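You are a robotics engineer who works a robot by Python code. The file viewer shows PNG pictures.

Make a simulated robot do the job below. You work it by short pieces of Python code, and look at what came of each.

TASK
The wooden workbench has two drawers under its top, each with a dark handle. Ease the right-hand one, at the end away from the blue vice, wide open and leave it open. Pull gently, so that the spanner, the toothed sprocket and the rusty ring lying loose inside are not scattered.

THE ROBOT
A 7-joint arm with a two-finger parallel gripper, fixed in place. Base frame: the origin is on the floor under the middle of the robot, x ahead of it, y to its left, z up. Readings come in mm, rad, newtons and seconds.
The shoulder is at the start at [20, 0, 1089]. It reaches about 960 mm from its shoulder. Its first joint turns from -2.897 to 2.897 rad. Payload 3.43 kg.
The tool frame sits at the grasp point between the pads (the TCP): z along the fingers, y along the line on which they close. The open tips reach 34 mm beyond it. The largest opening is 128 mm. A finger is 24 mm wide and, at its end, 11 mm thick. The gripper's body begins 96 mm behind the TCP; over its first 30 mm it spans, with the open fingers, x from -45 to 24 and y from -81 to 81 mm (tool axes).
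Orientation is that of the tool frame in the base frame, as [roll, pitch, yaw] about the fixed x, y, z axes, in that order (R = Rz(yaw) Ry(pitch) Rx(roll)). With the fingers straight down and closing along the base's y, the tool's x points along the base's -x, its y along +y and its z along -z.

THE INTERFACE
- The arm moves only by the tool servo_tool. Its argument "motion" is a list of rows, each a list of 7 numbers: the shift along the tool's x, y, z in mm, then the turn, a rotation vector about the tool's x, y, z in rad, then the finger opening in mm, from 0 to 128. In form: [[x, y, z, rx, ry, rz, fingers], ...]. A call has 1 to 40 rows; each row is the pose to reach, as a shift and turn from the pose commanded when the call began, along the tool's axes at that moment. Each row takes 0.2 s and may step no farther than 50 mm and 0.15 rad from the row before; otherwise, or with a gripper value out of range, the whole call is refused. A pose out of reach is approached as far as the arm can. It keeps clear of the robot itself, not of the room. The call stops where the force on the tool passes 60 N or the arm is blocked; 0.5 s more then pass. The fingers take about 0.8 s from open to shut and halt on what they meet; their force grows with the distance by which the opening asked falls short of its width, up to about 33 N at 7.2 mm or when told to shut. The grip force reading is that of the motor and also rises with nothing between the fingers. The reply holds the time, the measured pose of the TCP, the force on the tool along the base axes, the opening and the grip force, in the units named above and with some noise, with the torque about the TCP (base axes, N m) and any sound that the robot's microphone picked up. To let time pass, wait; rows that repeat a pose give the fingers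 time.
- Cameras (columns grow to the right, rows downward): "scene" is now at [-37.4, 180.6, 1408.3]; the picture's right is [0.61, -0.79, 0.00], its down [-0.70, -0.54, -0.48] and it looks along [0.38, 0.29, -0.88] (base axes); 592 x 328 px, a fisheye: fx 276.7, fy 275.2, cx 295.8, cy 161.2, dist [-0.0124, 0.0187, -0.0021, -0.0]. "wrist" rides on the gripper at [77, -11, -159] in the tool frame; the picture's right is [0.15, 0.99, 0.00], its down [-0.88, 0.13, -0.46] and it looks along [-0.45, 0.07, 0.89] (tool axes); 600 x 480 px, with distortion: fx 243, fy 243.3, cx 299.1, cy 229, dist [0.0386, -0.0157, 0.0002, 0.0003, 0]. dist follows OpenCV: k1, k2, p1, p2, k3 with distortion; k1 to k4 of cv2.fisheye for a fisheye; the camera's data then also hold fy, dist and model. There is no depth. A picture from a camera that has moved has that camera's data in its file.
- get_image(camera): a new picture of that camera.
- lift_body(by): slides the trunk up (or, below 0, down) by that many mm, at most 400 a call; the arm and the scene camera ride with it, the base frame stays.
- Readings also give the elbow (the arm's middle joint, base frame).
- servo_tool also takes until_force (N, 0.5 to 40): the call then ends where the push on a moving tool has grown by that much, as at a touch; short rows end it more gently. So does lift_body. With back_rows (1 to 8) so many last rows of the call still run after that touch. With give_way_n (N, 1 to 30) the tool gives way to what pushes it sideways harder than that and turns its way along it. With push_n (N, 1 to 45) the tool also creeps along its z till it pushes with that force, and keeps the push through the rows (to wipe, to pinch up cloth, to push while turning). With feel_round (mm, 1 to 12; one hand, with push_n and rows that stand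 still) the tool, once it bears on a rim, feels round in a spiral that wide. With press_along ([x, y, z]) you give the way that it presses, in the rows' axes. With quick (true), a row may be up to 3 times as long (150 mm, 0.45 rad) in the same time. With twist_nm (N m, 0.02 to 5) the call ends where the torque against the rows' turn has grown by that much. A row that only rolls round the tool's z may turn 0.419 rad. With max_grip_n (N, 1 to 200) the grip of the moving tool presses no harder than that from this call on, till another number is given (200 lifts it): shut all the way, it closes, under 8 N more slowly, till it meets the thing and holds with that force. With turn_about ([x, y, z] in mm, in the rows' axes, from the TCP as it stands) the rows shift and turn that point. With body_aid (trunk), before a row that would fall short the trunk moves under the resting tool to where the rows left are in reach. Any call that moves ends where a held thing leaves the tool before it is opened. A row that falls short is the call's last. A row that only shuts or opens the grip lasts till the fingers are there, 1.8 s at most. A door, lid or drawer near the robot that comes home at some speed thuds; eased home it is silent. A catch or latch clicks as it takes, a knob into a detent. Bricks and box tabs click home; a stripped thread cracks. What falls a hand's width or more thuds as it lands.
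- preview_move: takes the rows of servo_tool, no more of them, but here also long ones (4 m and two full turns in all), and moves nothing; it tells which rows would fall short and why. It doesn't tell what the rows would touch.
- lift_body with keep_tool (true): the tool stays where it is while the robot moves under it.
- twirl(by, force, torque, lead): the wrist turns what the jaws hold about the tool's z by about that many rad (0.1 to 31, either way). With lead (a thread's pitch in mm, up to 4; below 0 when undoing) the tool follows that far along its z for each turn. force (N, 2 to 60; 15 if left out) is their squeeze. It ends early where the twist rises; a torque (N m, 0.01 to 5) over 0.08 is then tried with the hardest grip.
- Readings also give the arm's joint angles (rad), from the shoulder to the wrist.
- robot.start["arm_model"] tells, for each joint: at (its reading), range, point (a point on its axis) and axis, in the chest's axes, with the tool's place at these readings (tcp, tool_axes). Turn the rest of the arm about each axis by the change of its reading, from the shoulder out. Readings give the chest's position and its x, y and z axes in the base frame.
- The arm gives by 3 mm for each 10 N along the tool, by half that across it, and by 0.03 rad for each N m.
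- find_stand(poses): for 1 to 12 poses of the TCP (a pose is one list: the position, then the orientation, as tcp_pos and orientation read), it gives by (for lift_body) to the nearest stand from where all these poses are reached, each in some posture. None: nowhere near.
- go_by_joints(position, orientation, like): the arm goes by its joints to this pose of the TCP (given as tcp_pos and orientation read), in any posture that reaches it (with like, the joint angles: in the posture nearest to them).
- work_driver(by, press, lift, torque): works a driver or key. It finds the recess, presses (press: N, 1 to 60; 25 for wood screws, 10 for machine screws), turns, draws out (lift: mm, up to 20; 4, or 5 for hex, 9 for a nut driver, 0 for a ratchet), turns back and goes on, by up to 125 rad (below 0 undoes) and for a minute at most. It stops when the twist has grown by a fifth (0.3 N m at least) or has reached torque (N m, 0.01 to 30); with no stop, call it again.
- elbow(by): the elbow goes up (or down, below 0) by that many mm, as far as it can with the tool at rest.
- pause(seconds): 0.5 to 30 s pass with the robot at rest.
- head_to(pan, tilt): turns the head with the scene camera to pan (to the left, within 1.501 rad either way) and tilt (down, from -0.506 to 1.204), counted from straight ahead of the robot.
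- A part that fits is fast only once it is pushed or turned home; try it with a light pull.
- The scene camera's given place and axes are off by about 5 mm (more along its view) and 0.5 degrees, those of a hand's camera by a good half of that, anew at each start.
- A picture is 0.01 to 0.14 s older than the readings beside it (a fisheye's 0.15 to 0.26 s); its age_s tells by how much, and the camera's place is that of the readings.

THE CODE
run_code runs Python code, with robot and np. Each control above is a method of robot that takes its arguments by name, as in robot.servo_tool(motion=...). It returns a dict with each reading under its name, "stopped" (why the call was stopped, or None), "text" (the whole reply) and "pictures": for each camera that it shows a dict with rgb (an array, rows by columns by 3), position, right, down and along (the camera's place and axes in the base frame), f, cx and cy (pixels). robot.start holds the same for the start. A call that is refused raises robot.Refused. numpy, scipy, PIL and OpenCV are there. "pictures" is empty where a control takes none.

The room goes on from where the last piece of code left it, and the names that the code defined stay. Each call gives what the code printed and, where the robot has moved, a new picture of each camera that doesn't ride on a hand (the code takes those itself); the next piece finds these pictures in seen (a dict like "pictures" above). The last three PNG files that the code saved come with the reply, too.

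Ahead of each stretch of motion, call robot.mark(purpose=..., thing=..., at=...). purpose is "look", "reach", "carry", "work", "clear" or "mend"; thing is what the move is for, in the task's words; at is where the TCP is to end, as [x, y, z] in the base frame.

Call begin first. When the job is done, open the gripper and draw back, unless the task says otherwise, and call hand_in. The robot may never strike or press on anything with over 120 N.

Request:
begin()

```text
The code runs in /workdir/runs/start0.
clock: 0.0
tcp_pos: [146.6, 385.1, 971.0]
orientation: [3.141, -0.001, -3.141]
force: [-0.1, 0.4, -1.0]
torque: [0.04, -0.01, 0.0]
finger_gap: 128.2
gripper_force: 0.0
joint angles: [-1.199, 0.241, 0.061, 2.063, -0.019, 0.838, 1.272]
elbow: [60.7, 112.7, 1428.8]
trunk travel left (down, up): [-153.0, 172.0]
chest position: [0.5, -0.4, 1089.0]
chest axes: [[1.0, 0.0, 0.0], [0.0, 1.0, 0.0], [0.0, 0.0, 1.0]]
head pan, tilt: [0.658, 1.075]
at 0 s; pictures: scene
```

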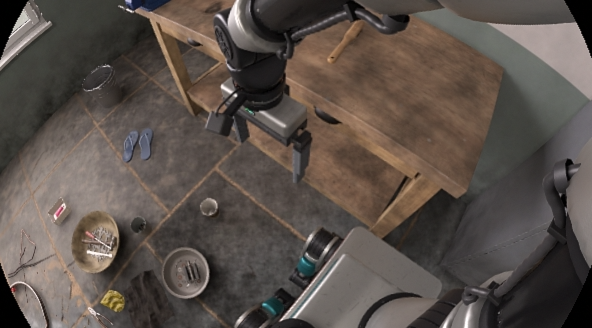

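```python
from PIL import Image
import cv2
print(robot.start.keys())
s=robot.get_image(camera="scene"); w=robot.get_image(camera="wrist")
print(s['text']); print(w['text'])
S=s['pictures']['scene']; W=w['pictures']['wrist']
print({k:v for k,v in S.items() if k!='rgb'}); print({k:v for k,v in W.items() if k!='rgb'})
Image.fromarray(S['rgb']).resize((1776,984),Image.LANCZOS).save('s.png')
Image.fromarray(W['rgb']).resize((1200,960),Image.LANCZOS).save('w.png')
print(robot.start['arm_model'])
```

```text
dict_keys(['stopped', 'text', 'clock', 'tcp_pos', 'orientation', 'force', 'torque', 'finger_gap', 'gripper_force', 'joint angles', 'elbow', 'trunk travel left (down, up)', 'chest position', 'chest axes', 'head pan, tilt', 'pictures', 'arm_model'])
taken
taken
{'position': array([ -37.4,  180.6, 1408.3]), 'right': array([ 0.6113, -0.7914,  0.    ]), 'down': array([-0.6964, -0.5379, -0.4751]), 'along': array([ 0.376 ,  0.2904, -0.8799]), 'f': 276.7, 'cx': 295.8, 'cy': 161.2, 'fy': 275.2, 'dist': array([-0.0124,  0.0187, -0.0021, -0.    ]), 'model': 'fisheye', 'age_s': 0.199}
{'position': array([  70. ,  372.2, 1130.6]), 'right': array([-0.1455,  0.9893,  0.    ]), 'down': array([0.8804, 0.1294, 0.4561]), 'along': array([ 0.4513,  0.0663, -0.8899]), 'f': 243.0, 'cx': 299.1, 'cy': 229.0, 'fy': 243.3, 'dist': array([ 0.0386, -0.0157,  0.0002,  0.0003,  0.    ]), 'model': 'radial', 'age_s': 0.042}
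{'at': [-1.19887, 0.24103, 0.06144, 2.0635, -0.01972, 0.83776, 1.27165], 'range': [[-2.86234, 2.86234], [-1.46608, 2.05949], [-2.56563, 2.56563], [0.03491, 2.56563], [-2.86234, 2.86234], [-2.00713, 2.00713], [-3.00197, 3.00197]], 'point': [[20.0, 0.0, -150.0], [20.0, 0.0, 0.0], [29.4, 24.0, 104.9], [61.8, 113.4, 341.0], [94.1, 215.7, 292.8], [146.2, 384.7, 133.6], [146.2, 384.7, 63.6]], 'axis': [[0.0, 0.0, -1.0], [-0.9316, 0.3634, 0.0], [0.0867, 0.2223, 0.9711], [-0.9515, 0.3072, 0.0147], [0.2189, 0.7101, -0.6692], [-0.9556, 0.2946, 0.0], [0.0, 0.0, -1.0]], 'slides': [False, False, False, False, False, False, False], 'tcp': [146.2, 384.7, -117.4], 'tool_axes': [[-1.0, 0.0, 0.0], [0.0, 1.0, 0.0], [0.0, 0.0, -1.0]]}
at 0 s; pictures: s.png, w.png
```

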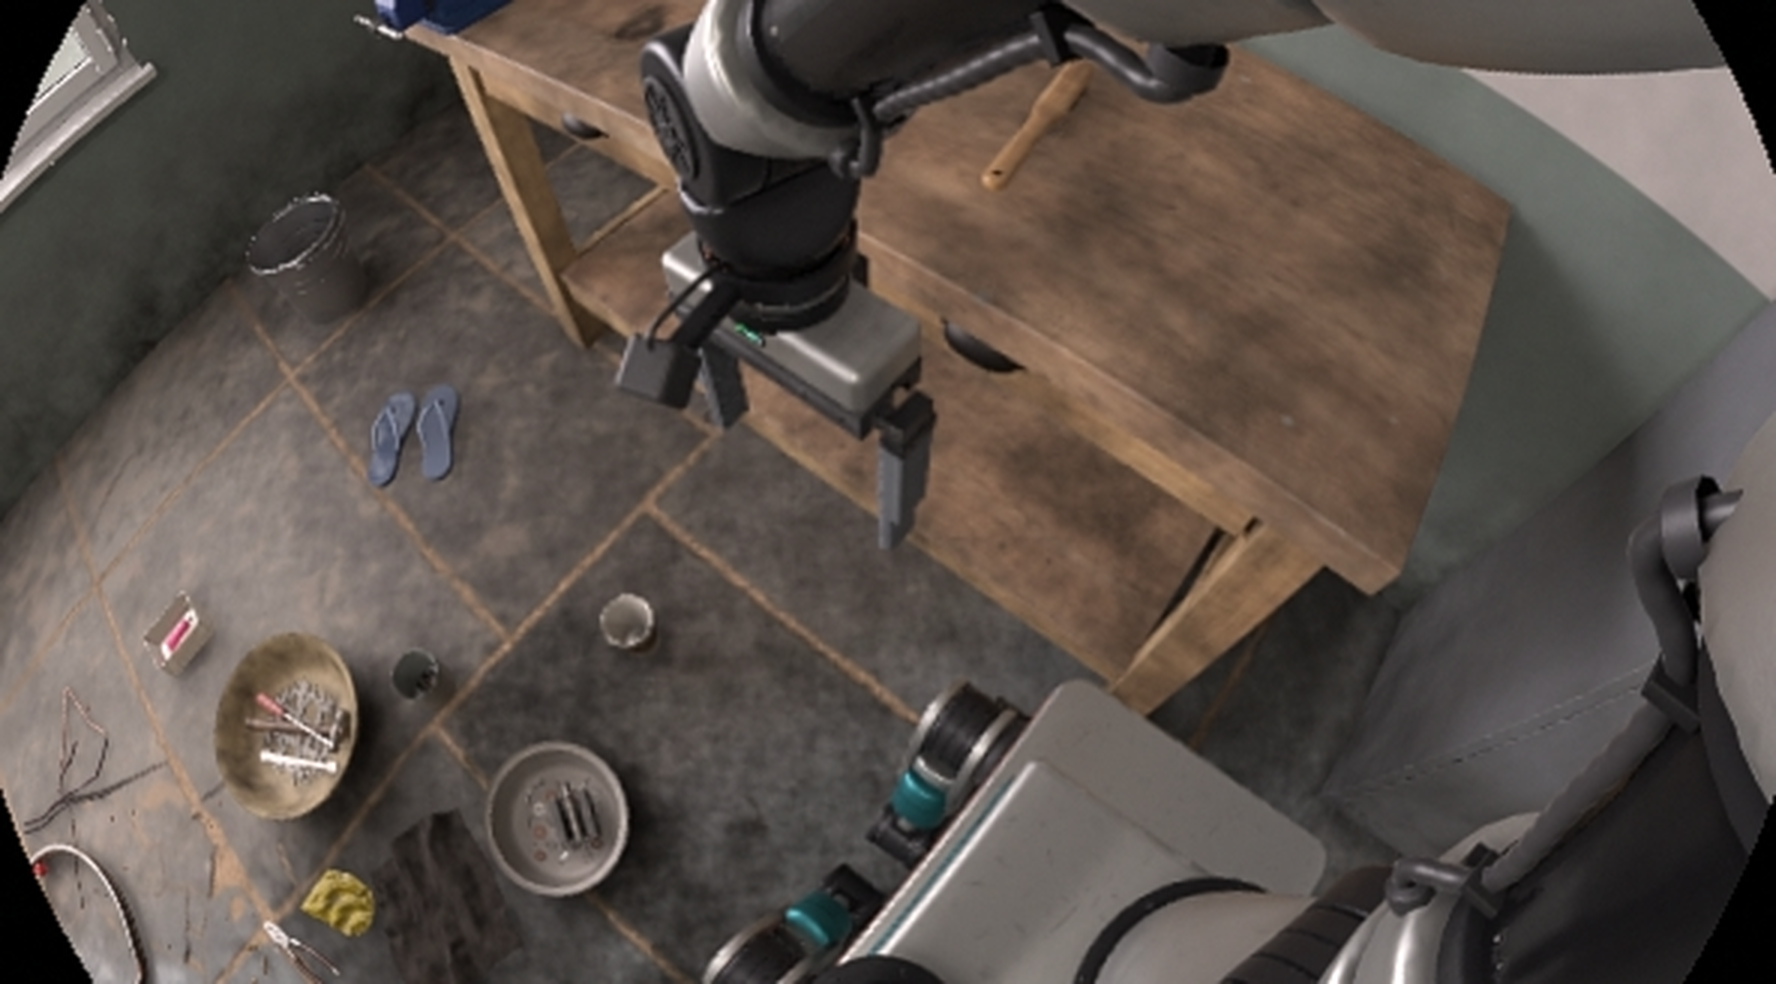

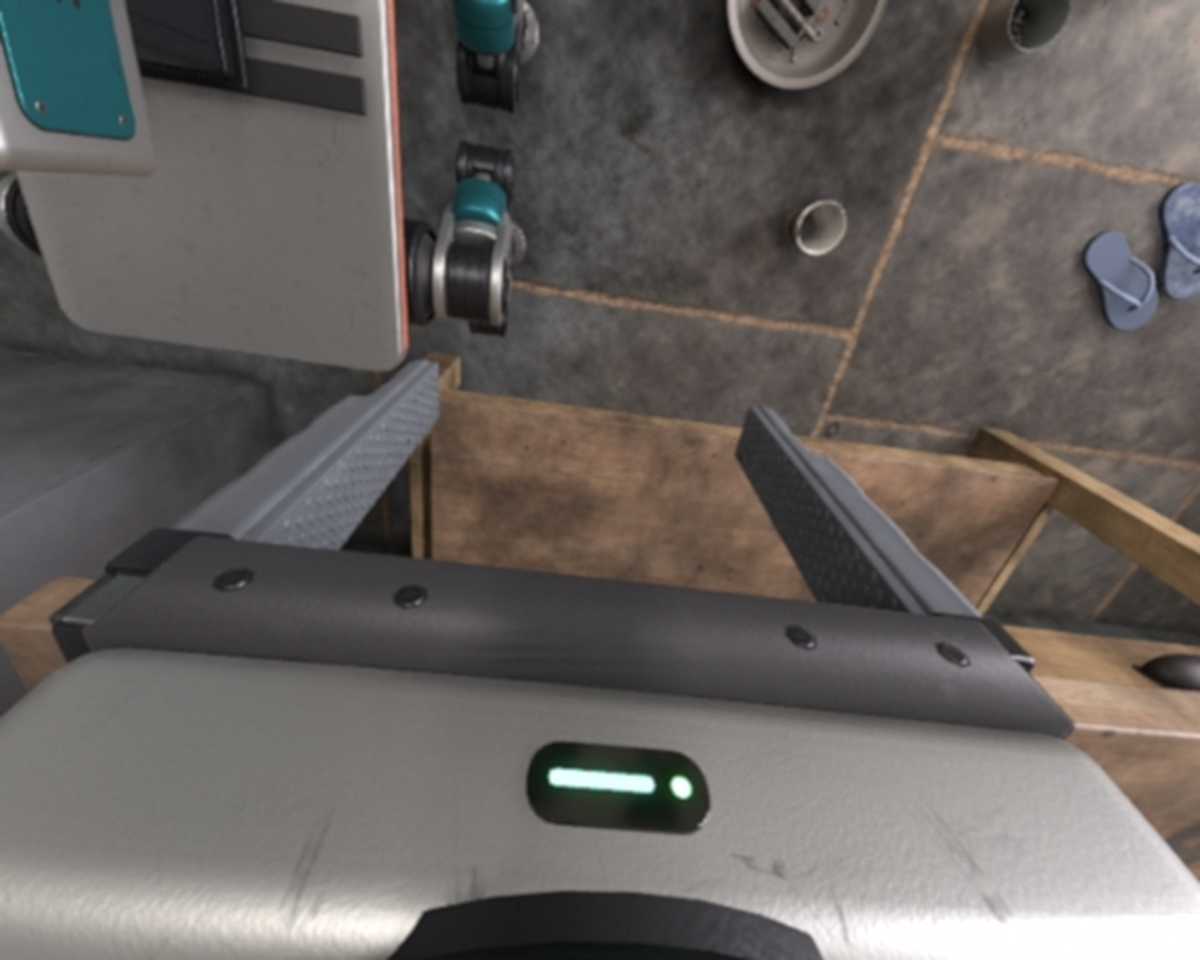

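```python
def ray(P,u,v):
    K=np.array([[P['f'],0,P['cx']],[0,P.get('fy',P['f']),P['cy']],[0,0,1.]])
    pt=np.array([[[u,v]]],float)
    if P.get('model')=='fisheye':
        x,y=cv2.fisheye.undistortPoints(pt,K,np.array(P['dist'],float))[0,0]
    else:
        x,y=cv2.undistortPoints(pt,K,np.array(P['dist'],float))[0,0]
    d=x*np.array(P['right'])+y*np.array(P['down'])+np.array(P['along'])
    return np.array(P['position'],float),d/np.linalg.norm(d)
def proj(P,X):
    K=np.array([[P['f'],0,P['cx']],[0,P.get('fy',P['f']),P['cy']],[0,0,1.]])
    X=np.atleast_2d(np.array(X,float))-P['position']
    c=np.stack([X@P['right'],X@P['down'],X@P['along']],1)[:,None,:]
    if P.get('model')=='fisheye':
        p,_=cv2.fisheye.projectPoints(c,np.zeros(3),np.zeros(3),K,np.array(P['dist'],float))
    else:
        p,_=cv2.projectPoints(c,np.zeros(3),np.zeros(3),K,np.array(P['dist'],float))
    return p[:,0,:]
def tri(*rs):
    A=np.zeros((3,3));b=np.zeros(3)
    for o,d in rs:
        M=np.eye(3)-np.outer(d,d);A+=M;b+=M@o
    X=np.linalg.solve(A,b)
    return X.round(1),[round(float(np.linalg.norm(np.cross(X-o,d))),1) for o,d in rs]
def onplane(r,ax,val):
    o,d=r;return (o+d*(val-o[ax])/d[ax]).round(1)
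def avg(cam,n=6):
    ps=[robot.get_image(camera=cam)['pictures'][cam] for _ in range(n)]
    P=dict(ps[-1]);P['rgb']=np.mean([p['rgb'] for p in ps],0).round().astype(np.uint8);return P
from PIL import ImageDraw
def crop(P,box,k,name,gamma=1.0,grid=None):
    a=(255*(P['rgb']/255.)**gamma).astype(np.uint8)
    im=Image.fromarray(a).crop(box).resize(((box[2]-box[0])*k,(box[3]-box[1])*k),Image.BICUBIC)
    if grid:
        d=ImageDraw.Draw(im)
        for u in range((box[0]//grid+1)*grid,box[2],grid):
            x=(u-box[0]+.5)*k; d.line([(x,0),(x,8)],fill=(255,255,0)); d.text((x+2,8),str(u),fill=(255,255,0))
        for v in range((box[1]//grid+1)*grid,box[3],grid):
            y=(v-box[1]+.5)*k; d.line([(0,y),(8,y)],fill=(255,255,0)); d.text((10,y-5),str(v),fill=(255,255,0))
    im.save(name)
S=avg('scene');W=avg('wrist')
crop(S,(280,70,480,240),7,'s1.png',0.8,10)
crop(S,(120,0,260,130),8,'s2.png',0.8,10)
crop(W,(460,190,600,400),6,'w1.png',0.8,10)
```

```text
at 0 s; pictures: s1.png, s2.png, w1.png
```

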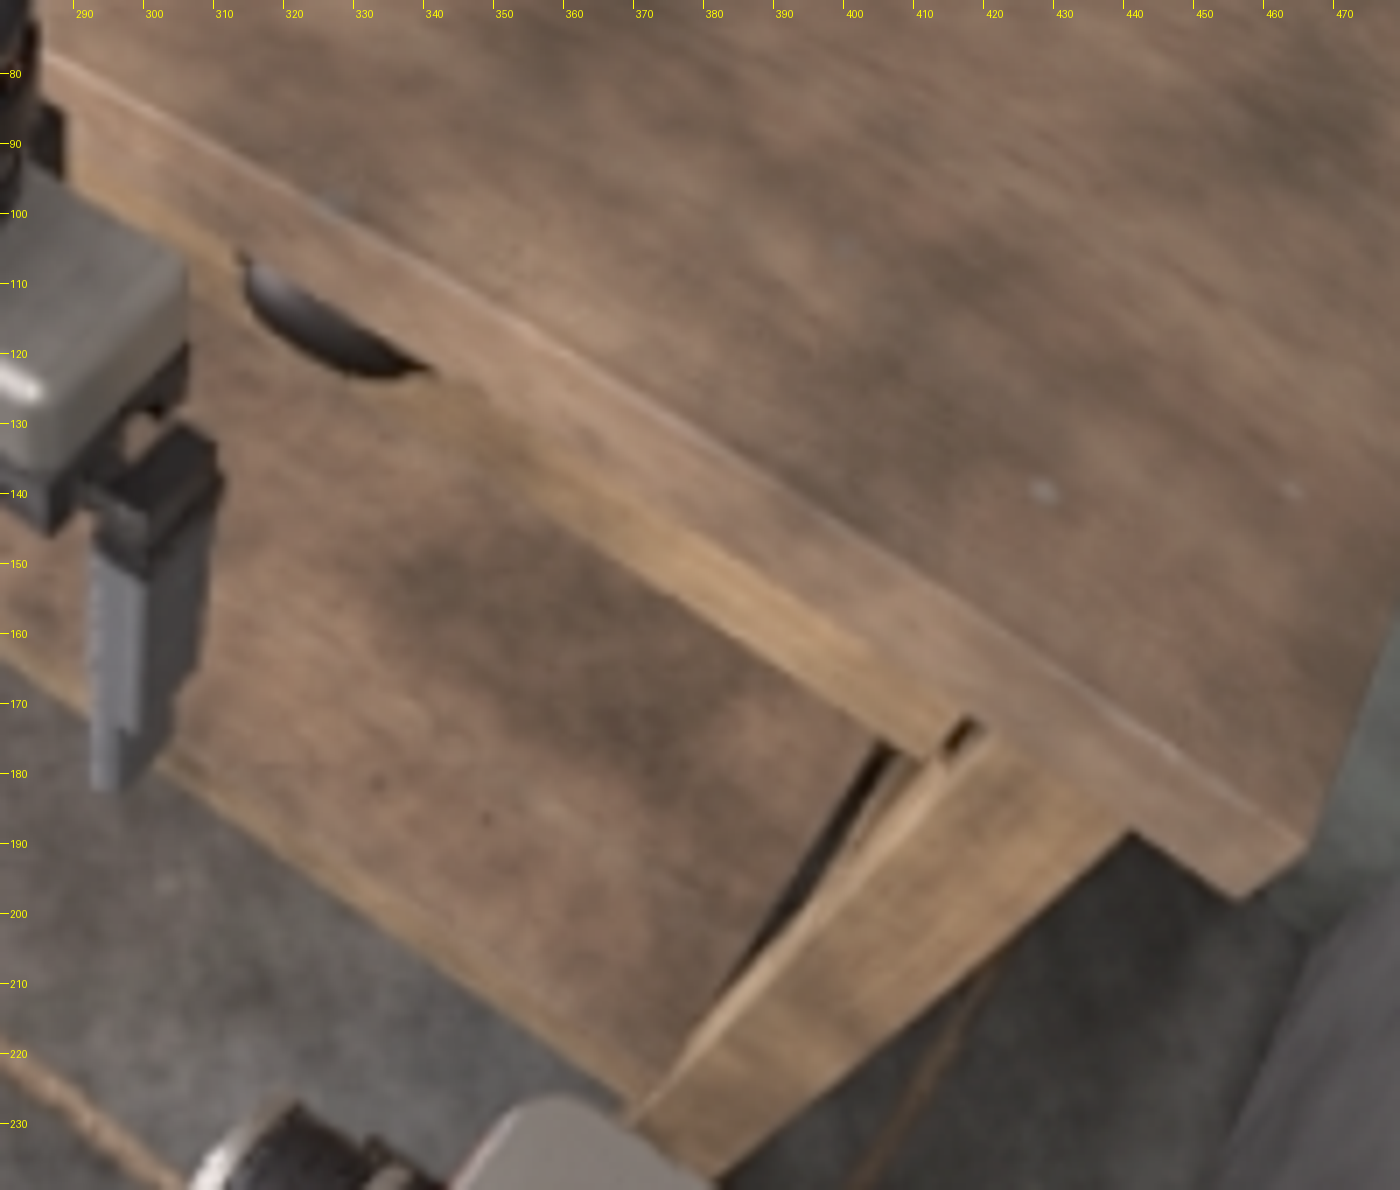

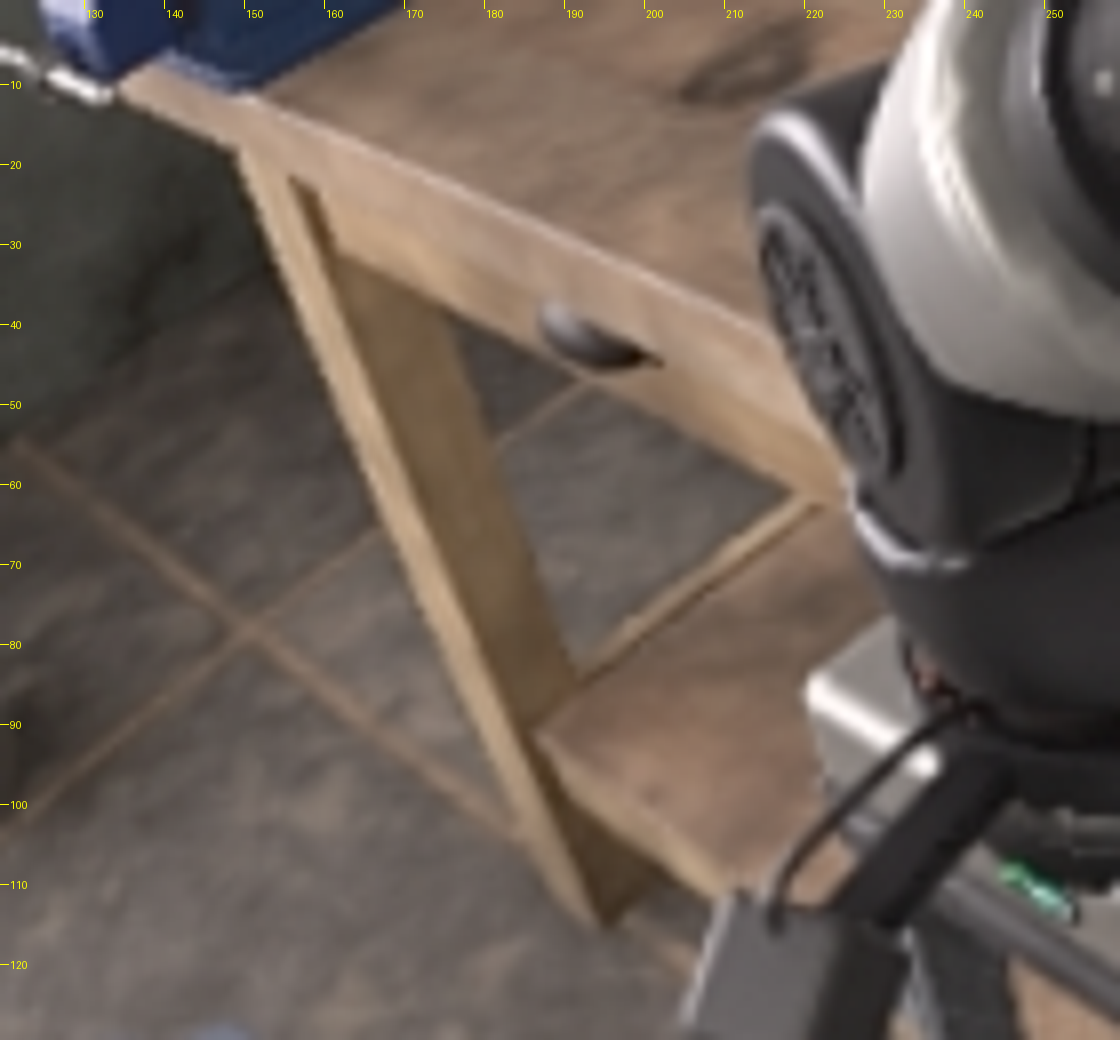

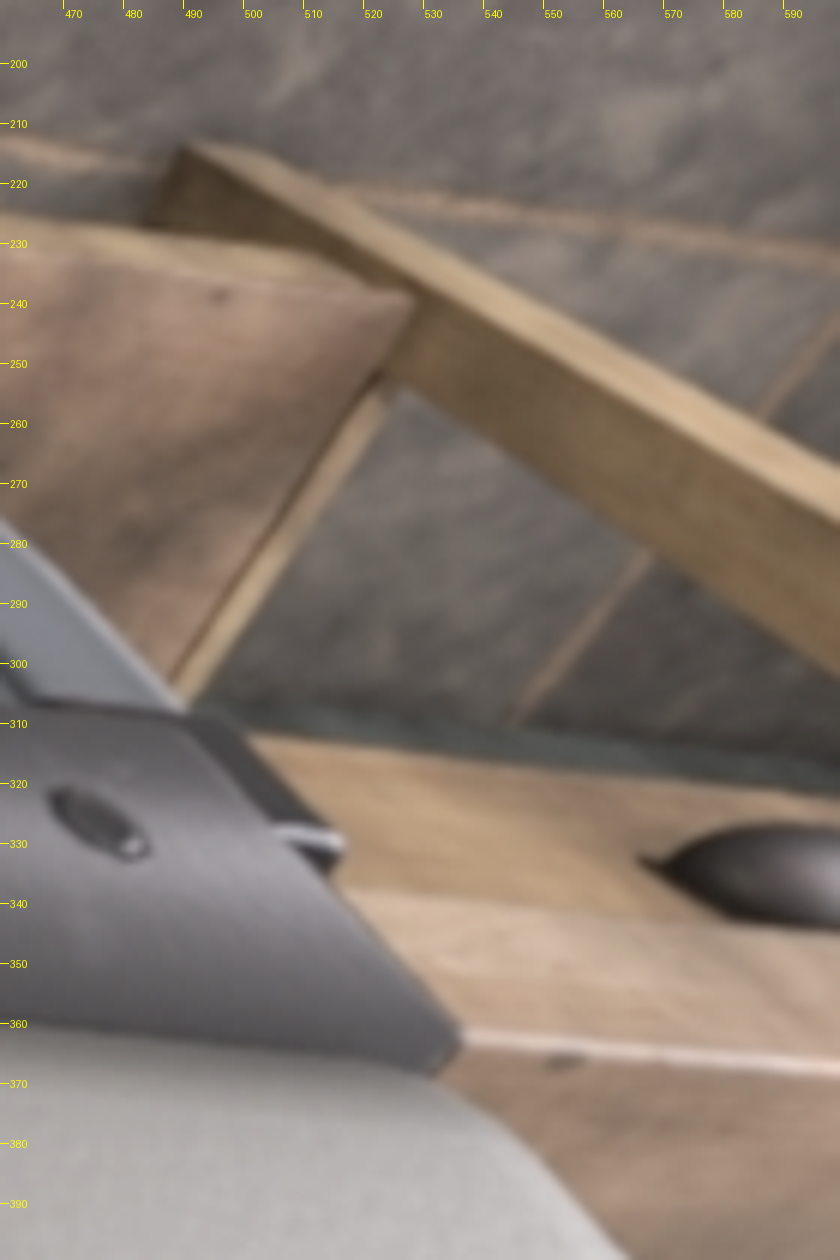

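```python
print('leg foot',tri(ray(S,195,115.3),ray(W,490,213.5)), onplane(ray(S,195,115.3),2,0), onplane(ray(W,490,213.5),2,0))
print('shelf corner',tri(ray(S,186,91),ray(W,528.5,238.5)))
print('left handle right tip',tri(ray(S,202.5,44.7),ray(W,566,332.5)))
crop(W,(0,240,140,400),7,'w1.png',0.8,10)
crop(W,(170,150,280,290),7,'w2.png',0.8,10)
for z in (800,850,900,950):
    print(z,[onplane(ray(S,*p),2,z) for p in [(466.5,190.5),(380,130),(286,77),(214,40),(152,12),(503,68)]],[onplane(ray(W,*p),2,z) for p in [(537,362),(599,367)]])
```

```text
leg foot (array([ 469.3, 1518.6, -142.5]), [7.4, 7.4]) [ 428.2 1402.6    0. ] [ 419.4 1383.4    0. ]
shelf corner (array([ 495.4, 1552.7,   87.6]), [6.0, 6.0])
left handle right tip (array([ 460.5, 1066.3,  718.1]), [1.7, 1.7])
800 [array([433.8, -40.7, 800. ]), array([443.2, 257.2, 800. ]), array([441.1, 588.8, 800. ]), array([446.7, 943.2, 800. ]), array([ 452.9, 1449.3,  800. ]), array([1130.4,  -44.2,  800. ])] [array([469.7, 924.5, 800. ]), array([ 467.2, 1065.5,  800. ])]
850 [array([395. , -22.5, 850. ]), array([403.7, 250.9, 850. ]), array([401.8, 555.2, 850. ]), array([406.9, 880.5, 850. ]), array([ 412.6, 1345. ,  850. ]), array([1034.4,  -25.7,  850. ])] [array([409.3, 841. , 850. ]), array([407.1, 960.6, 850. ])]
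900 [array([356.3,  -4.3, 900. ]), array([364.2, 244.6, 900. ]), array([362.4, 521.7, 900. ]), array([367.1, 817.8, 900. ]), array([ 372.3, 1240.7,  900. ]), array([938.4,  -7.2, 900. ])] [array([348.8, 757.5, 900. ]), array([347. , 855.8, 900. ])]
950 [array([317.6,  13.9, 950. ]), array([324.7, 238.3, 950. ]), array([323.1, 488.1, 950. ]), array([327.3, 755.2, 950. ]), array([ 332. , 1136.4,  950. ]), array([842.4,  11.2, 950. ])] [array([288.4, 673.9, 950. ]), array([287. , 750.9, 950. ])]
at 0 s; pictures: w1.png, w2.png
```

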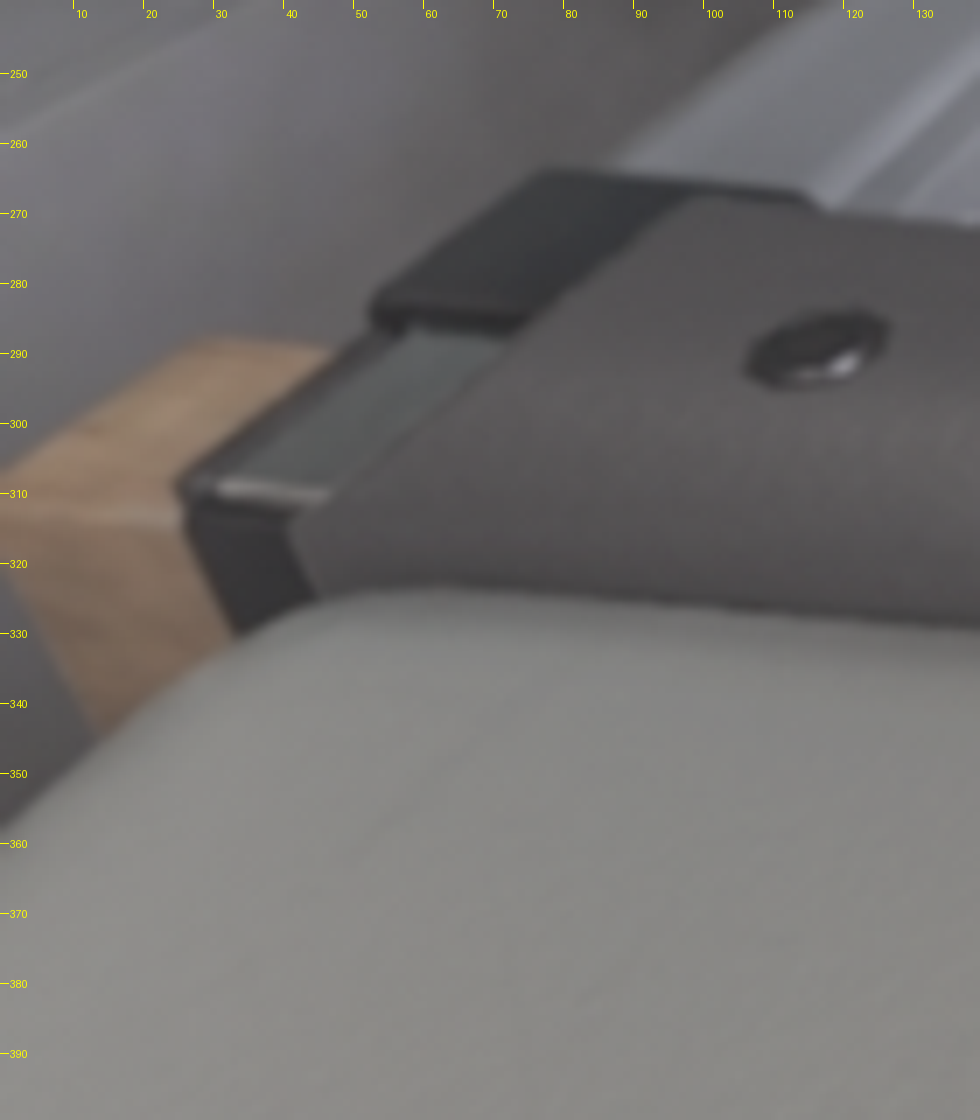

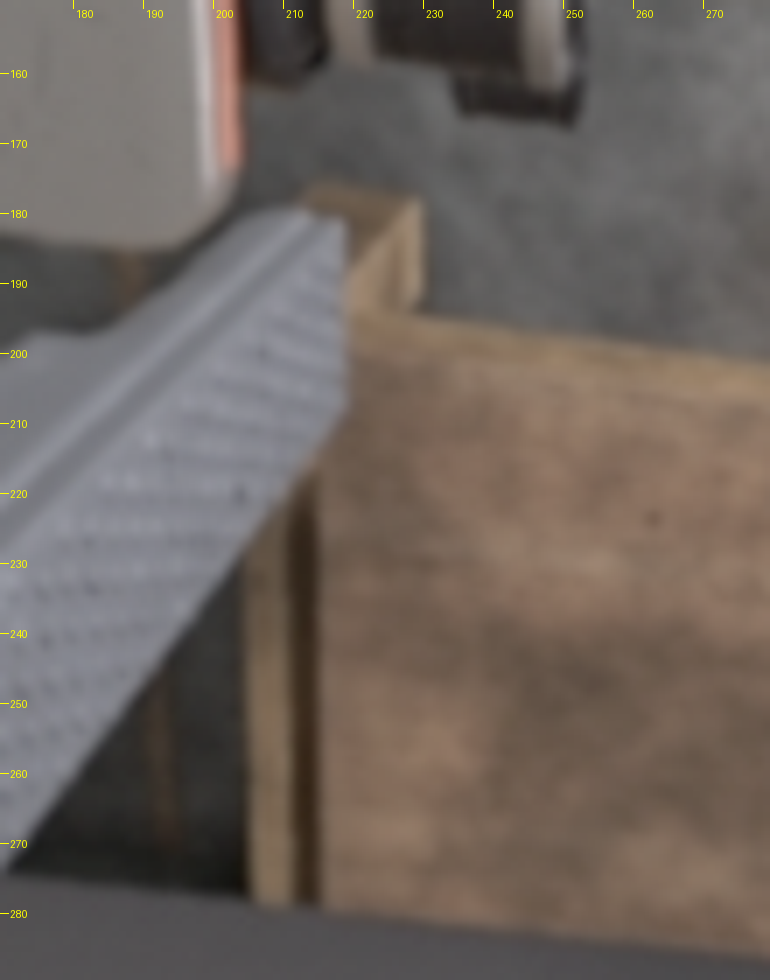

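```python
print('top lower corner',tri(ray(S,456.5,198),ray(W,28,288)))
print('top upper corner',tri(ray(S,466.5,190.5),ray(W,-5,312)))
print('right leg foot',onplane(ray(W,229.5,178),2,0),onplane(ray(W,213,176),2,0))
for x in (410,420,430,440,450,460):
    print(x,'R tips',onplane(ray(S,313,106),0,x),onplane(ray(S,342,122.7),0,x),'L tip',onplane(ray(S,202.5,44.7),0,x),onplane(ray(W,566,332.5),0,x),'drawer bottom',onplane(ray(S,411,178),0,x),onplane(ray(S,360,146),0,x),onplane(ray(W,550,317),0,x))
```

```text
top lower corner (array([384.7, -13.1, 822.4]), [5.9, 5.9])
top upper corner (array([386.3, -13.9, 870.9]), [6.3, 6.3])
right leg foot [424.7  93.4   0. ] [426.6  17.4   0. ]
410 R tips [410.  462.  778.6] [410.  360.4 780.4] L tip [410.  973.2 790.1] [410.  979.6 770.1] drawer bottom [410.  109.5 731.3] [410.  287.2 726.6] [410.  984.8 727.8]
420 R tips [420.  468.3 764.6] [420.  364.4 766.4] L tip [420.  990.9 776.3] [420.  997.4 759.5] drawer bottom [420.  107.9 716.1] [420.  289.6 711.4] [ 420.  1002.9  716. ]
430 R tips [430.  474.6 750.5] [430.  368.4 752.3] L tip [ 430.  1008.7  762.5] [ 430.  1015.3  748.9] drawer bottom [430.  106.3 701. ] [430.  292.  696.1] [ 430.  1020.9  704.1]
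440 R tips [440.  480.9 736.4] [440.  372.4 738.3] L tip [ 440.  1026.4  748.7] [ 440.  1033.2  738.3] drawer bottom [440.  104.7 685.9] [440.  294.3 680.9] [ 440.  1038.9  692.3]
450 R tips [450.  487.2 722.3] [450.  376.4 724.3] L tip [ 450.  1044.1  734.9] [ 450.  1051.   727.7] drawer bottom [450.  103.1 670.7] [450.  296.7 665.7] [ 450.  1056.9  680.5]
460 R tips [460.  493.5 708.3] [460.  380.4 710.2] L tip [ 460.  1061.8  721. ] [ 460.  1068.9  717.1] drawer bottom [460.  101.6 655.6] [460.  299.1 650.4] [ 460.  1074.9  668.6]
at 0 s; pictures: none, as the robot has not moved
```

```python
from scipy.spatial.transform import Rotation as Rot, Slerp
from scipy.optimize import least_squares
AM=robot.start['arm_model']; q0=np.array(AM['at']); rng_=np.array(AM['range'])
def fk(q,cz=1089.):
    R=np.eye(3);t=np.zeros(3);pts=[]
    for i in range(7):
        p=np.array(AM['point'][i]);a=np.array(AM['axis'][i]);a/=np.linalg.norm(a)
        pts.append(R@p+t)
        Ri=Rot.from_rotvec(a*(q[i]-q0[i])).as_matrix()
        t=R@(p-Ri@p)+t;R=R@Ri
    off=np.array([0,0,cz])
    return R@np.array(AM['tcp'])+t+off,R@np.array(AM['tool_axes']).T,np.array(pts)+off
def toolR(th,side):
    z=np.array([np.cos(th),0,np.sin(th)]);x=np.array([0,side,0.]);return np.stack([x,np.cross(z,x),z],1)
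def rpy(R): return Rot.from_matrix(R).as_euler('xyz').tolist()
for deg in (0,20,30,40,50):
    for side in (1,-1):
        th=np.radians(deg);R=toolR(th,side)
        tip=np.array([415,420,765.]);p=tip-34*R[:,2]
        poses=[list(p+np.array([-dx,0,0]))+rpy(R) for dx in (0,100,200,300,360)]
        r=robot.find_stand(poses=poses)
        print(deg,side,r['text'])
for z in (500,600,700,800,900): print(z,onplane(ray(W,77,86),2,z),onplane(ray(W,200,182),2,z-300))
```

```text
0 1 by: None
0 -1 by: None
20 1 by: None
20 -1 by: None
30 1 by: None
30 -1 by: None
40 1 by: None
40 -1 by: None
50 1 by: None
50 -1 by: None
500 [ 111.2 -116.3  500. ] [394.9  30.1 200. ]
600 [104.7 -38.8 600. ] [360.   66.9 300. ]
700 [ 98.1  38.6 700. ] [325.1 103.6 400. ]
800 [ 91.6 116.1 800. ] [290.2 140.4 500. ]
900 [ 85.1 193.6 900. ] [255.3 177.1 600. ]
at 0 s; pictures: scene
```

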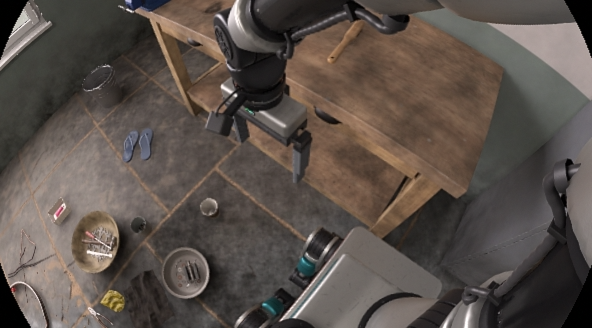

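```python
def ik(p,R,cz,qi,w=0.0):
    def f(q):
        P,RR,_=fk(q,cz)
        return np.r_[(P-p)/100,Rot.from_matrix(RR@R.T).as_rotvec()*3,w*(q-qi)]
    r=least_squares(f,np.clip(qi,rng_[:,0]+1e-3,rng_[:,1]-1e-3),bounds=(rng_[:,0],rng_[:,1]),max_nfev=60)
    return r.x,np.linalg.norm(r.fun[:6])
import time
for deg in (0,20,40):
    for side in (1,-1):
        th=np.radians(deg);R=toolR(th,side)
        tip=np.array([415,420,765.]);p=tip-34*R[:,2]
        print(deg,side,[robot.find_stand(poses=[[float(v) for v in list(p+np.array([-dx,0,0]))+rpy(R)]])['text'] for dx in (0,100,200,300,360)])
```

```text
0 1 ['by: 0.0', 'by: 0.0', 'by: 0.0', 'by: 0.0', 'by: None']
0 -1 ['by: 0.0', 'by: 0.0', 'by: 0.0', 'by: 0.0', 'by: None']
20 1 ['by: -100.0', 'by: -100.0', 'by: -100.0', 'by: None', 'by: -100.0']
20 -1 ['by: -100.0', 'by: -100.0', 'by: -100.0', 'by: None', 'by: None']
40 1 ['by: -100.0', 'by: -100.0', 'by: None', 'by: None', 'by: None']
40 -1 ['by: -100.0', 'by: -100.0', 'by: None', 'by: None', 'by: None']
at 0 s; pictures: scene
```

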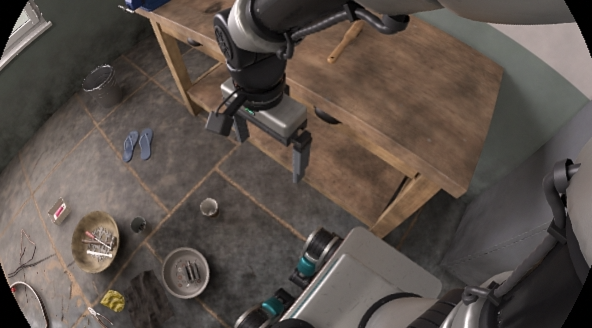

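```python
P0,R0,pts0=fk(np.zeros(7),0)
print(P0.round(1),R0.round(3),pts0.round(1))
def axes(q):
    R=np.eye(3);o=[]
    for i in range(7):
        a=np.array(AM['axis'][i]);a/=np.linalg.norm(a);o.append(R@a);R=R@Rot.from_rotvec(a*(q[i]-q0[i])).as_matrix()
    return np.array(o)
print(axes(np.zeros(7)).round(3))
```

```text
[ 19.9   0.  960.9] [[ 1. -0. -0.]
 [ 0.  1. -0.]
 [ 0.  0.  1.]] [[ 2.000e+01  0.000e+00 -1.500e+02]
 [ 2.000e+01  0.000e+00  0.000e+00]
 [ 2.000e+01 -0.000e+00  1.080e+02]
 [ 5.600e+01  1.000e-01  3.600e+02]
 [ 2.000e+01  0.000e+00  4.720e+02]
 [ 2.000e+01  0.000e+00  7.099e+02]
 [ 2.000e+01  0.000e+00  7.799e+02]]
[[ 0.  0. -1.]
 [ 0.  1.  0.]
 [-0.  0.  1.]
 [ 0.  1.  0.]
 [-0. -0.  1.]
 [ 0.  1.  0.]
 [-0. -0.  1.]]
at 0 s; pictures: none, as the robot has not moved
```

```python
def Rz(a): c,s=np.cos(a),np.sin(a);return np.array([[c,-s,0],[s,c,0],[0,0,1.]])
def Ry(a): c,s=np.cos(a),np.sin(a);return np.array([[c,0,s],[0,1,0],[-s,0,c]])
def wrap(a): return (a+np.pi)%(2*np.pi)-np.pi
U=np.array([36,0,360.]);F_=np.array([-36,0,350.])
def iks(p,R,cz,n=121):
    Wp=p-251*R[:,2]-np.array([20,0,cz]);D=np.linalg.norm(Wp)
    lu,lf=np.linalg.norm(U),np.linalg.norm(F_)
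    c=(D*D-lu*lu-lf*lf)/(2*lu*lf)
    if abs(c)>1:return []
    q4=np.arccos(c)+np.arctan2(36,360)+np.arctan2(36,350)
    v=U+Ry(q4)@F_;out=[]
    for q3 in np.linspace(-2.56,2.56,n):
        w=Rz(q3)@v;r=np.hypot(w[0],w[2])
        if abs(Wp[2])>r:continue
        for sg in(1,-1):
            q2=wrap(sg*np.arccos(Wp[2]/r)-np.arctan2(w[0],w[2]))
            u=Ry(q2)@w;a=wrap(np.arctan2(Wp[1],Wp[0])-np.arctan2(u[1],u[0]))
            R3=Rz(a)@Ry(q2)@Rz(q3);M=(R3@Ry(q4)).T@R
            for s6 in(1,-1):
                q6=s6*np.arccos(np.clip(M[2,2],-1,1));q5=np.arctan2(s6*M[1,2],s6*M[0,2]);q7=np.arctan2(s6*M[2,1],-s6*M[2,0])
                q=np.array([-a,q2,q3,q4,q5,q6,q7]);m=np.minimum(q-rng_[:,0],rng_[:,1]-q)
                out.append((m.min(),int(m.argmin())+1,q,R3@U+[20,0,cz]))
    return out
def toolR(th,side,yaw=0):
    z=np.array([np.cos(th),0,np.sin(th)]);x=np.array([0,side,0.]);return Rz(yaw)@np.stack([x,np.cross(z,x),z],1)
np.set_printoptions(suppress=True,precision=2,linewidth=200)
for cz in (940,):
  for deg in (0,20,30,40):
    for side in (1,-1):
        R=toolR(np.radians(deg),side);p=np.array([415,420,765.])-34*R[:,2]
        for dx in (0,150,300,380):
            o=iks(p-[dx,0,0],R,cz)
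            b=max(o,key=lambda t:t[0]);print(cz,deg,side,dx,round(b[0],2),b[1],b[2],b[3].round())
```

```text
940 0 1 0 0.65 4 [-2.09  1.41 -0.94  1.91 -1.17  0.68 -1.85] [-134.  325.  978.]
940 0 1 150 0.61 4 [-2.22  1.17 -0.64  1.95 -1.08  1.08 -1.91] [-171.  286. 1053.]
940 0 1 300 0.55 1 [-2.31  1.09 -0.38  1.82 -0.94  1.43 -1.97] [-197.  256. 1075.]
940 0 1 380 0.43 6 [-2.41  1.13 -0.34  1.67 -0.83  1.58 -2.04] [-223.  237. 1064.]
940 0 -1 0 0.65 4 [-2.09  1.41 -0.94  1.91 -1.17  0.68  1.3 ] [-134.  325.  978.]
940 0 -1 150 0.61 4 [-2.22  1.17 -0.64  1.95 -1.08  1.08  1.23] [-171.  286. 1053.]
940 0 -1 300 0.55 1 [-2.31  1.09 -0.38  1.82 -0.94  1.43  1.17] [-197.  256. 1075.]
940 0 -1 380 0.43 6 [-2.41  1.13 -0.34  1.67 -0.83  1.58  1.1 ] [-223.  237. 1064.]
940 20 1 0 0.63 6 [-1.76  1.42 -0.55  1.73 -1.48  1.38 -1.65] [-29. 358. 965.]
940 20 1 150 0.62 2 [-2.17  1.43 -0.6   1.79 -1.1   1.37 -1.8 ] [-166.  310.  959.]
940 20 1 300 0.43 1 [-2.43  1.42 -0.55  1.67 -0.86  1.56 -2.  ] [-240.  250.  963.]
940 20 1 380 0.32 6 [-2.54  1.44 -0.55  1.54 -0.76  1.69 -2.12] [-267.  220.  955.]
940 20 -1 0 0.63 6 [-1.76  1.42 -0.55  1.73 -1.48  1.38  1.49] [-29. 358. 965.]
940 20 -1 150 0.62 2 [-2.17  1.43 -0.6   1.79 -1.1   1.37  1.34] [-166.  310.  959.]
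940 20 -1 300 0.43 1 [-2.43  1.42 -0.55  1.67 -0.86  1.56  1.14] [-240.  250.  963.]
940 20 -1 380 0.32 6 [-2.54  1.44 -0.55  1.54 -0.76  1.69  1.03] [-267.  220.  955.]
940 30 1 0 0.49 2 [-1.74  1.56 -0.6   1.6  -1.43  1.5  -1.65] [-21. 358. 912.]
940 30 1 150 0.49 6 [-2.12  1.56 -0.6   1.68 -1.11  1.52 -1.77] [-151.  318.  913.]
940 30 1 300 0.39 6 [-2.46  1.59 -0.64  1.59 -0.82  1.62 -2.03] [-246.  243.  904.]
940 30 1 380 0.26 1 [-2.6   1.62 -0.68  1.47 -0.7   1.72 -2.18] [-275.  204.  893.]
940 30 -1 0 0.49 2 [-1.74  1.56 -0.6   1.6  -1.43  1.5   1.5 ] [-21. 358. 912.]
940 30 -1 150 0.49 6 [-2.12  1.56 -0.6   1.68 -1.11  1.52  1.37] [-151.  318.  913.]
940 30 -1 300 0.39 6 [-2.46  1.59 -0.64  1.59 -0.82  1.62  1.11] [-246.  243.  904.]
940 30 -1 380 0.26 1 [-2.6   1.62 -0.68  1.47 -0.7   1.72  0.96] [-275.  204.  893.]
940 40 1 0 0.36 2 [-1.69  1.7  -0.64  1.45 -1.4   1.64 -1.66] [ -2. 353. 865.]
940 40 1 150 0.36 2 [-2.09  1.7  -0.64  1.57 -1.09  1.64 -1.78] [-136.  318.  865.]
940 40 1 300 0.3 2 [-2.48  1.76 -0.73  1.51 -0.78  1.69 -2.07] [-240.  234.  848.]
940 40 1 380 0.22 6 [-2.61  1.78 -0.77  1.41 -0.69  1.79 -2.23] [-267.  196.  840.]
940 40 -1 0 0.36 2 [-1.69  1.7  -0.64  1.45 -1.4   1.64  1.48] [ -2. 353. 865.]
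940 40 -1 150 0.36 2 [-2.09  1.7  -0.64  1.57 -1.09  1.64  1.37] [-136.  318.  865.]
940 40 -1 300 0.3 2 [-2.48  1.76 -0.73  1.51 -0.78  1.69  1.08] [-240.  234.  848.]
940 40 -1 380 0.22 6 [-2.61  1.78 -0.77  1.41 -0.69  1.79  0.91] [-267.  196.  840.]
at 0 s; pictures: none, as the robot has not moved
```

```python
print('hip',tri(ray(S,321,245),ray(W,236,143)),'body corner',tri(ray(S,358,227),ray(W,199,181)),'teal',tri(ray(S,306,265),ray(W,240,101)),tri(ray(S,273,306),ray(W,242,10)))
cur={'p':np.array(robot.start['tcp_pos'],float),'R':Rot.from_euler('xyz',robot.start['orientation']).as_matrix()}
def rows_for(poses,base=None):
    b=base or cur
    return [[float(v) for v in np.r_[b['R'].T@(np.array(p)-b['p']),Rot.from_matrix(b['R'].T@R).as_rotvec(),g]] for p,R,g in poses]
for deg in (0,30):
  for side in (1,-1):
    R=toolR(np.radians(deg),side);p=np.array([415,420,765.])-34*R[:,2]
    r=robot.preview_move(motion=rows_for([(p-[80,0,0],R,50),(p,R,50)]+[(p-[dx,0,0],R,50) for dx in (100,200,250,300,360)]))
    print(deg,side,r['text'])
```

```text
hip (array([174.5, 222. , 448. ]), [12.2, 12.2]) body corner (array([265.9, 156.4, 548.1]), [5.0, 5.0]) teal (array([ 82.7, 221.8, 412.8]), [5.5, 5.5]) (array([-105.3,  218.7,  390.1]), [9.4, 9.4])
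0 1 would fall short: row 1, 2, 3, 4, 5, 6, 7 (row 1: joint 6, 7 at its end (1 is at the shoulder); short by 145.0 mm and 1.187 rad; the last pose is in reach with the trunk moved by -50.0 mm; with body_aid the robot looks for a place from which the rows are in reach)
0 -1 would fall short: row 7 (row 7: the arm would meet the robot's body; short by 8.0 mm and 0.0 rad; the last pose is in reach with the trunk moved by -150.0 mm; with body_aid the robot looks for a place from which the rows are in reach)
30 1 would fall short: row 1, 2, 3, 4, 5, 6, 7 (row 1: joint 6, 7 at its end (1 is at the shoulder); short by 159.0 mm and 1.396 rad; the last pose is in reach with the trunk moved by -100.0 mm; with body_aid the robot looks for a place from which the rows are in reach)
30 -1 would fall short: row 5, 6, 7 (row 5: the arm would meet the robot's body; short by 47.0 mm and 0.0 rad; the last pose is in reach with the trunk moved by -150.0 mm; with body_aid the robot looks for a place from which the rows are in reach)
at 0 s; pictures: scene
```

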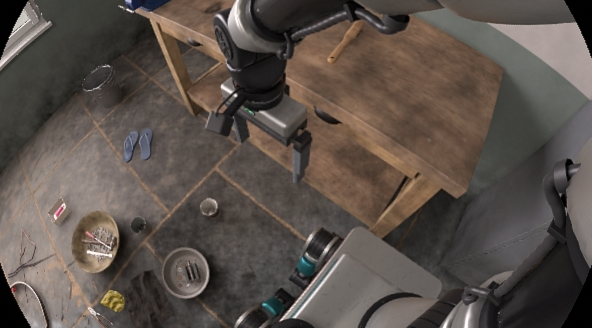

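```python
for deg in (20,30,40):
  for yaw in (0,):
    R=toolR(np.radians(deg),-1,yaw);p=np.array([415,420,765.])-34*R[:,2]
    for dx in (150,200,250,300,350,400):
        r=robot.preview_move(motion=rows_for([(p-[80,0,0],R,50),(p,R,50),(p-[dx,0,0],R,50)]))
        print(deg,yaw,dx,r['text'][:230])
```

```text
20 0 150 every row is in reach
20 0 200 every row is in reach
20 0 250 every row is in reach
20 0 300 would fall short: row 3 (row 3: the arm would meet the robot's body; short by 52.0 mm and 0.0 rad; the last pose is in reach with the trunk moved by -150.0 mm; with body_aid the robot looks for a place from which the rows are in r
20 0 350 would fall short: row 3 (row 3: the arm would meet the robot's body; short by 103.0 mm and 0.0 rad; the last pose is in reach with the trunk moved by -150.0 mm; with body_aid the robot looks for a place from which the rows are in 
20 0 400 would fall short: row 3 (row 3: the arm would meet the robot's body; short by 153.0 mm and 0.0 rad; the last pose is in reach with the trunk moved by -100.0 mm; with body_aid the robot looks for a place from which the rows are in 
30 0 150 every row is in reach
30 0 200 every row is in reach
30 0 250 would fall short: row 3 (row 3: the arm would meet the robot's body; short by 48.0 mm and 0.0 rad; no clear posture reaches the last pose from here; it does with the tool turned by [0.0, 0.262, 0.0] rad about the base axes; with b
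30 0 300 would fall short: row 3 (row 3: the arm would meet the robot's body; short by 95.0 mm and 0.0 rad; the last pose is in reach with the trunk moved by -150.0 mm; with body_aid the robot looks for a place from which the rows are in r
30 0 350 would fall short: row 3 (row 3: the arm would meet the robot's body; short by 148.0 mm and 0.0 rad; the last pose is in reach with the trunk moved by -150.0 mm; with body_aid the robot looks for a place from which the rows are in 
30 0 400 would fall short: row 3 (row 3: the arm would meet the robot's body; short by 198.0 mm and 0.0 rad; no clear posture reaches the last pose from here; with body_aid the robot looks for a place from which the rows are in reach)
40 0 150 would fall short: row 2 (row 2: the arm would meet the robot's body; short by 40.0 mm and 0.0 rad; another posture of the arm reaches the last pose; with body_aid the robot looks for a place from which the rows are in reach)
40 0 200 would fall short: row 2, 3 (row 2: the arm would meet the robot's body; short by 40.0 mm and 0.0 rad; no clear posture reaches the last pose from here; it does with the tool turned by [0.122, 0.192, -0.14] rad about the base axes;
40 0 250 would fall short: row 2, 3 (row 2: the arm would meet the robot's body; short by 40.0 mm and 0.0 rad; no clear posture reaches the last pose from here; it does with the tool turned by [0.0, 0.524, 0.0] rad about the base axes; wit
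40 0 300 would fall short: row 2, 3 (row 2: the arm would meet the robot's body; short by 40.0 mm and 0.0 rad; no clear posture reaches the last pose from here; it does with the tool turned by [0.0, 0.524, 0.0] rad about the base axes; wit
40 0 350 would fall short: row 2, 3 (row 2: the arm would meet the robot's body; short by 40.0 mm and 0.0 rad; no clear posture reaches the last pose from here; with body_aid the robot looks for a place from which the rows are in reach)
40 0 400 would fall short: row 2, 3 (row 2: the arm would meet the robot's body; short by 40.0 mm and 0.0 rad; no clear posture reaches the last pose from here; with body_aid the robot looks for a place from which the rows are in reach)
at 0 s; pictures: scene
```

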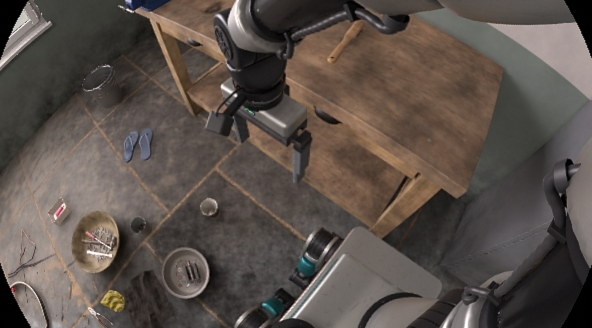

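```python
robot.mark(purpose="reach",thing="dark handle of the right-hand drawer",at=[147,385,821])
r=robot.lift_body(by=-150);print(r['text'])
def upd(r):
    cur['p']=np.array(r['tcp_pos'],float);cur['R']=Rot.from_euler('xyz',r['orientation']).as_matrix()
upd(r)
S2=avg('scene');W2=avg('wrist')
crop(S2,(120,0,520,230),4,'s1.png',0.8,20)
for deg in (20,25,30,35,40):
    R=toolR(np.radians(deg),-1,0);p=np.array([415,420,765.])-34*R[:,2]
    r=robot.preview_move(motion=rows_for([(p-[80,0,20],R,50),(p,R,50)]+[(p-[dx,0,0],R,20) for dx in (50,100,150,200,250,300,350,400)]))
    print(deg,r['text'][:230])
```

```text
clock: 2.3
tcp_pos: [146.3, 384.9, 823.2]
orientation: [3.139, -0.001, -3.141]
force: [-0.6, 0.7, 0.7]
torque: [-0.01, 0.02, -0.01]
finger_gap: 128.2
gripper_force: 0.0
joint angles: [-1.203, 0.237, 0.059, 2.063, -0.019, 0.84, 1.272]
elbow: [60.2, 110.8, 1280.0]
trunk travel left (down, up): [-3.0, 322.0]
chest position: [-0.0, 0.2, 938.9]
chest axes: [[1.0, 0.0, 0.0], [0.0, 1.0, 0.0], [0.0, 0.0, 1.0]]
head pan, tilt: [0.658, 1.075]
20 would fall short: row 8, 9, 10 (row 8: the arm would meet the robot's body; short by 52.0 mm and 0.0 rad; another posture of the arm reaches the last pose; with body_aid the robot looks for a place from which the rows are in reach
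25 would fall short: row 7, 8, 9, 10 (row 7: the arm would meet the robot's body; short by 23.0 mm and 0.0 rad; another posture of the arm reaches the last pose; with body_aid the robot looks for a place from which the rows are in re
30 would fall short: row 7, 8, 9, 10 (row 7: the arm would meet the robot's body; short by 43.0 mm and 0.0 rad; no clear posture reaches the last pose from here; it does with the tool turned by [-0.192, 0.367, 0.314] rad about the ba
35 would fall short: row 6, 7, 8, 9, 10 (row 6: the arm would meet the robot's body; short by 19.0 mm and 0.0 rad; no clear posture reaches the last pose from here; it does with the tool turned by [0.0, 0.524, 0.0] rad about the base
40 would fall short: row 6, 7, 8, 9, 10 (row 6: the arm would meet the robot's body; short by 28.0 mm and 0.0 rad; no clear posture reaches the last pose from here; it does with the tool turned by [-0.122, -0.192, 0.14] rad about the
at 2 s; pictures: scene, s1.png
```

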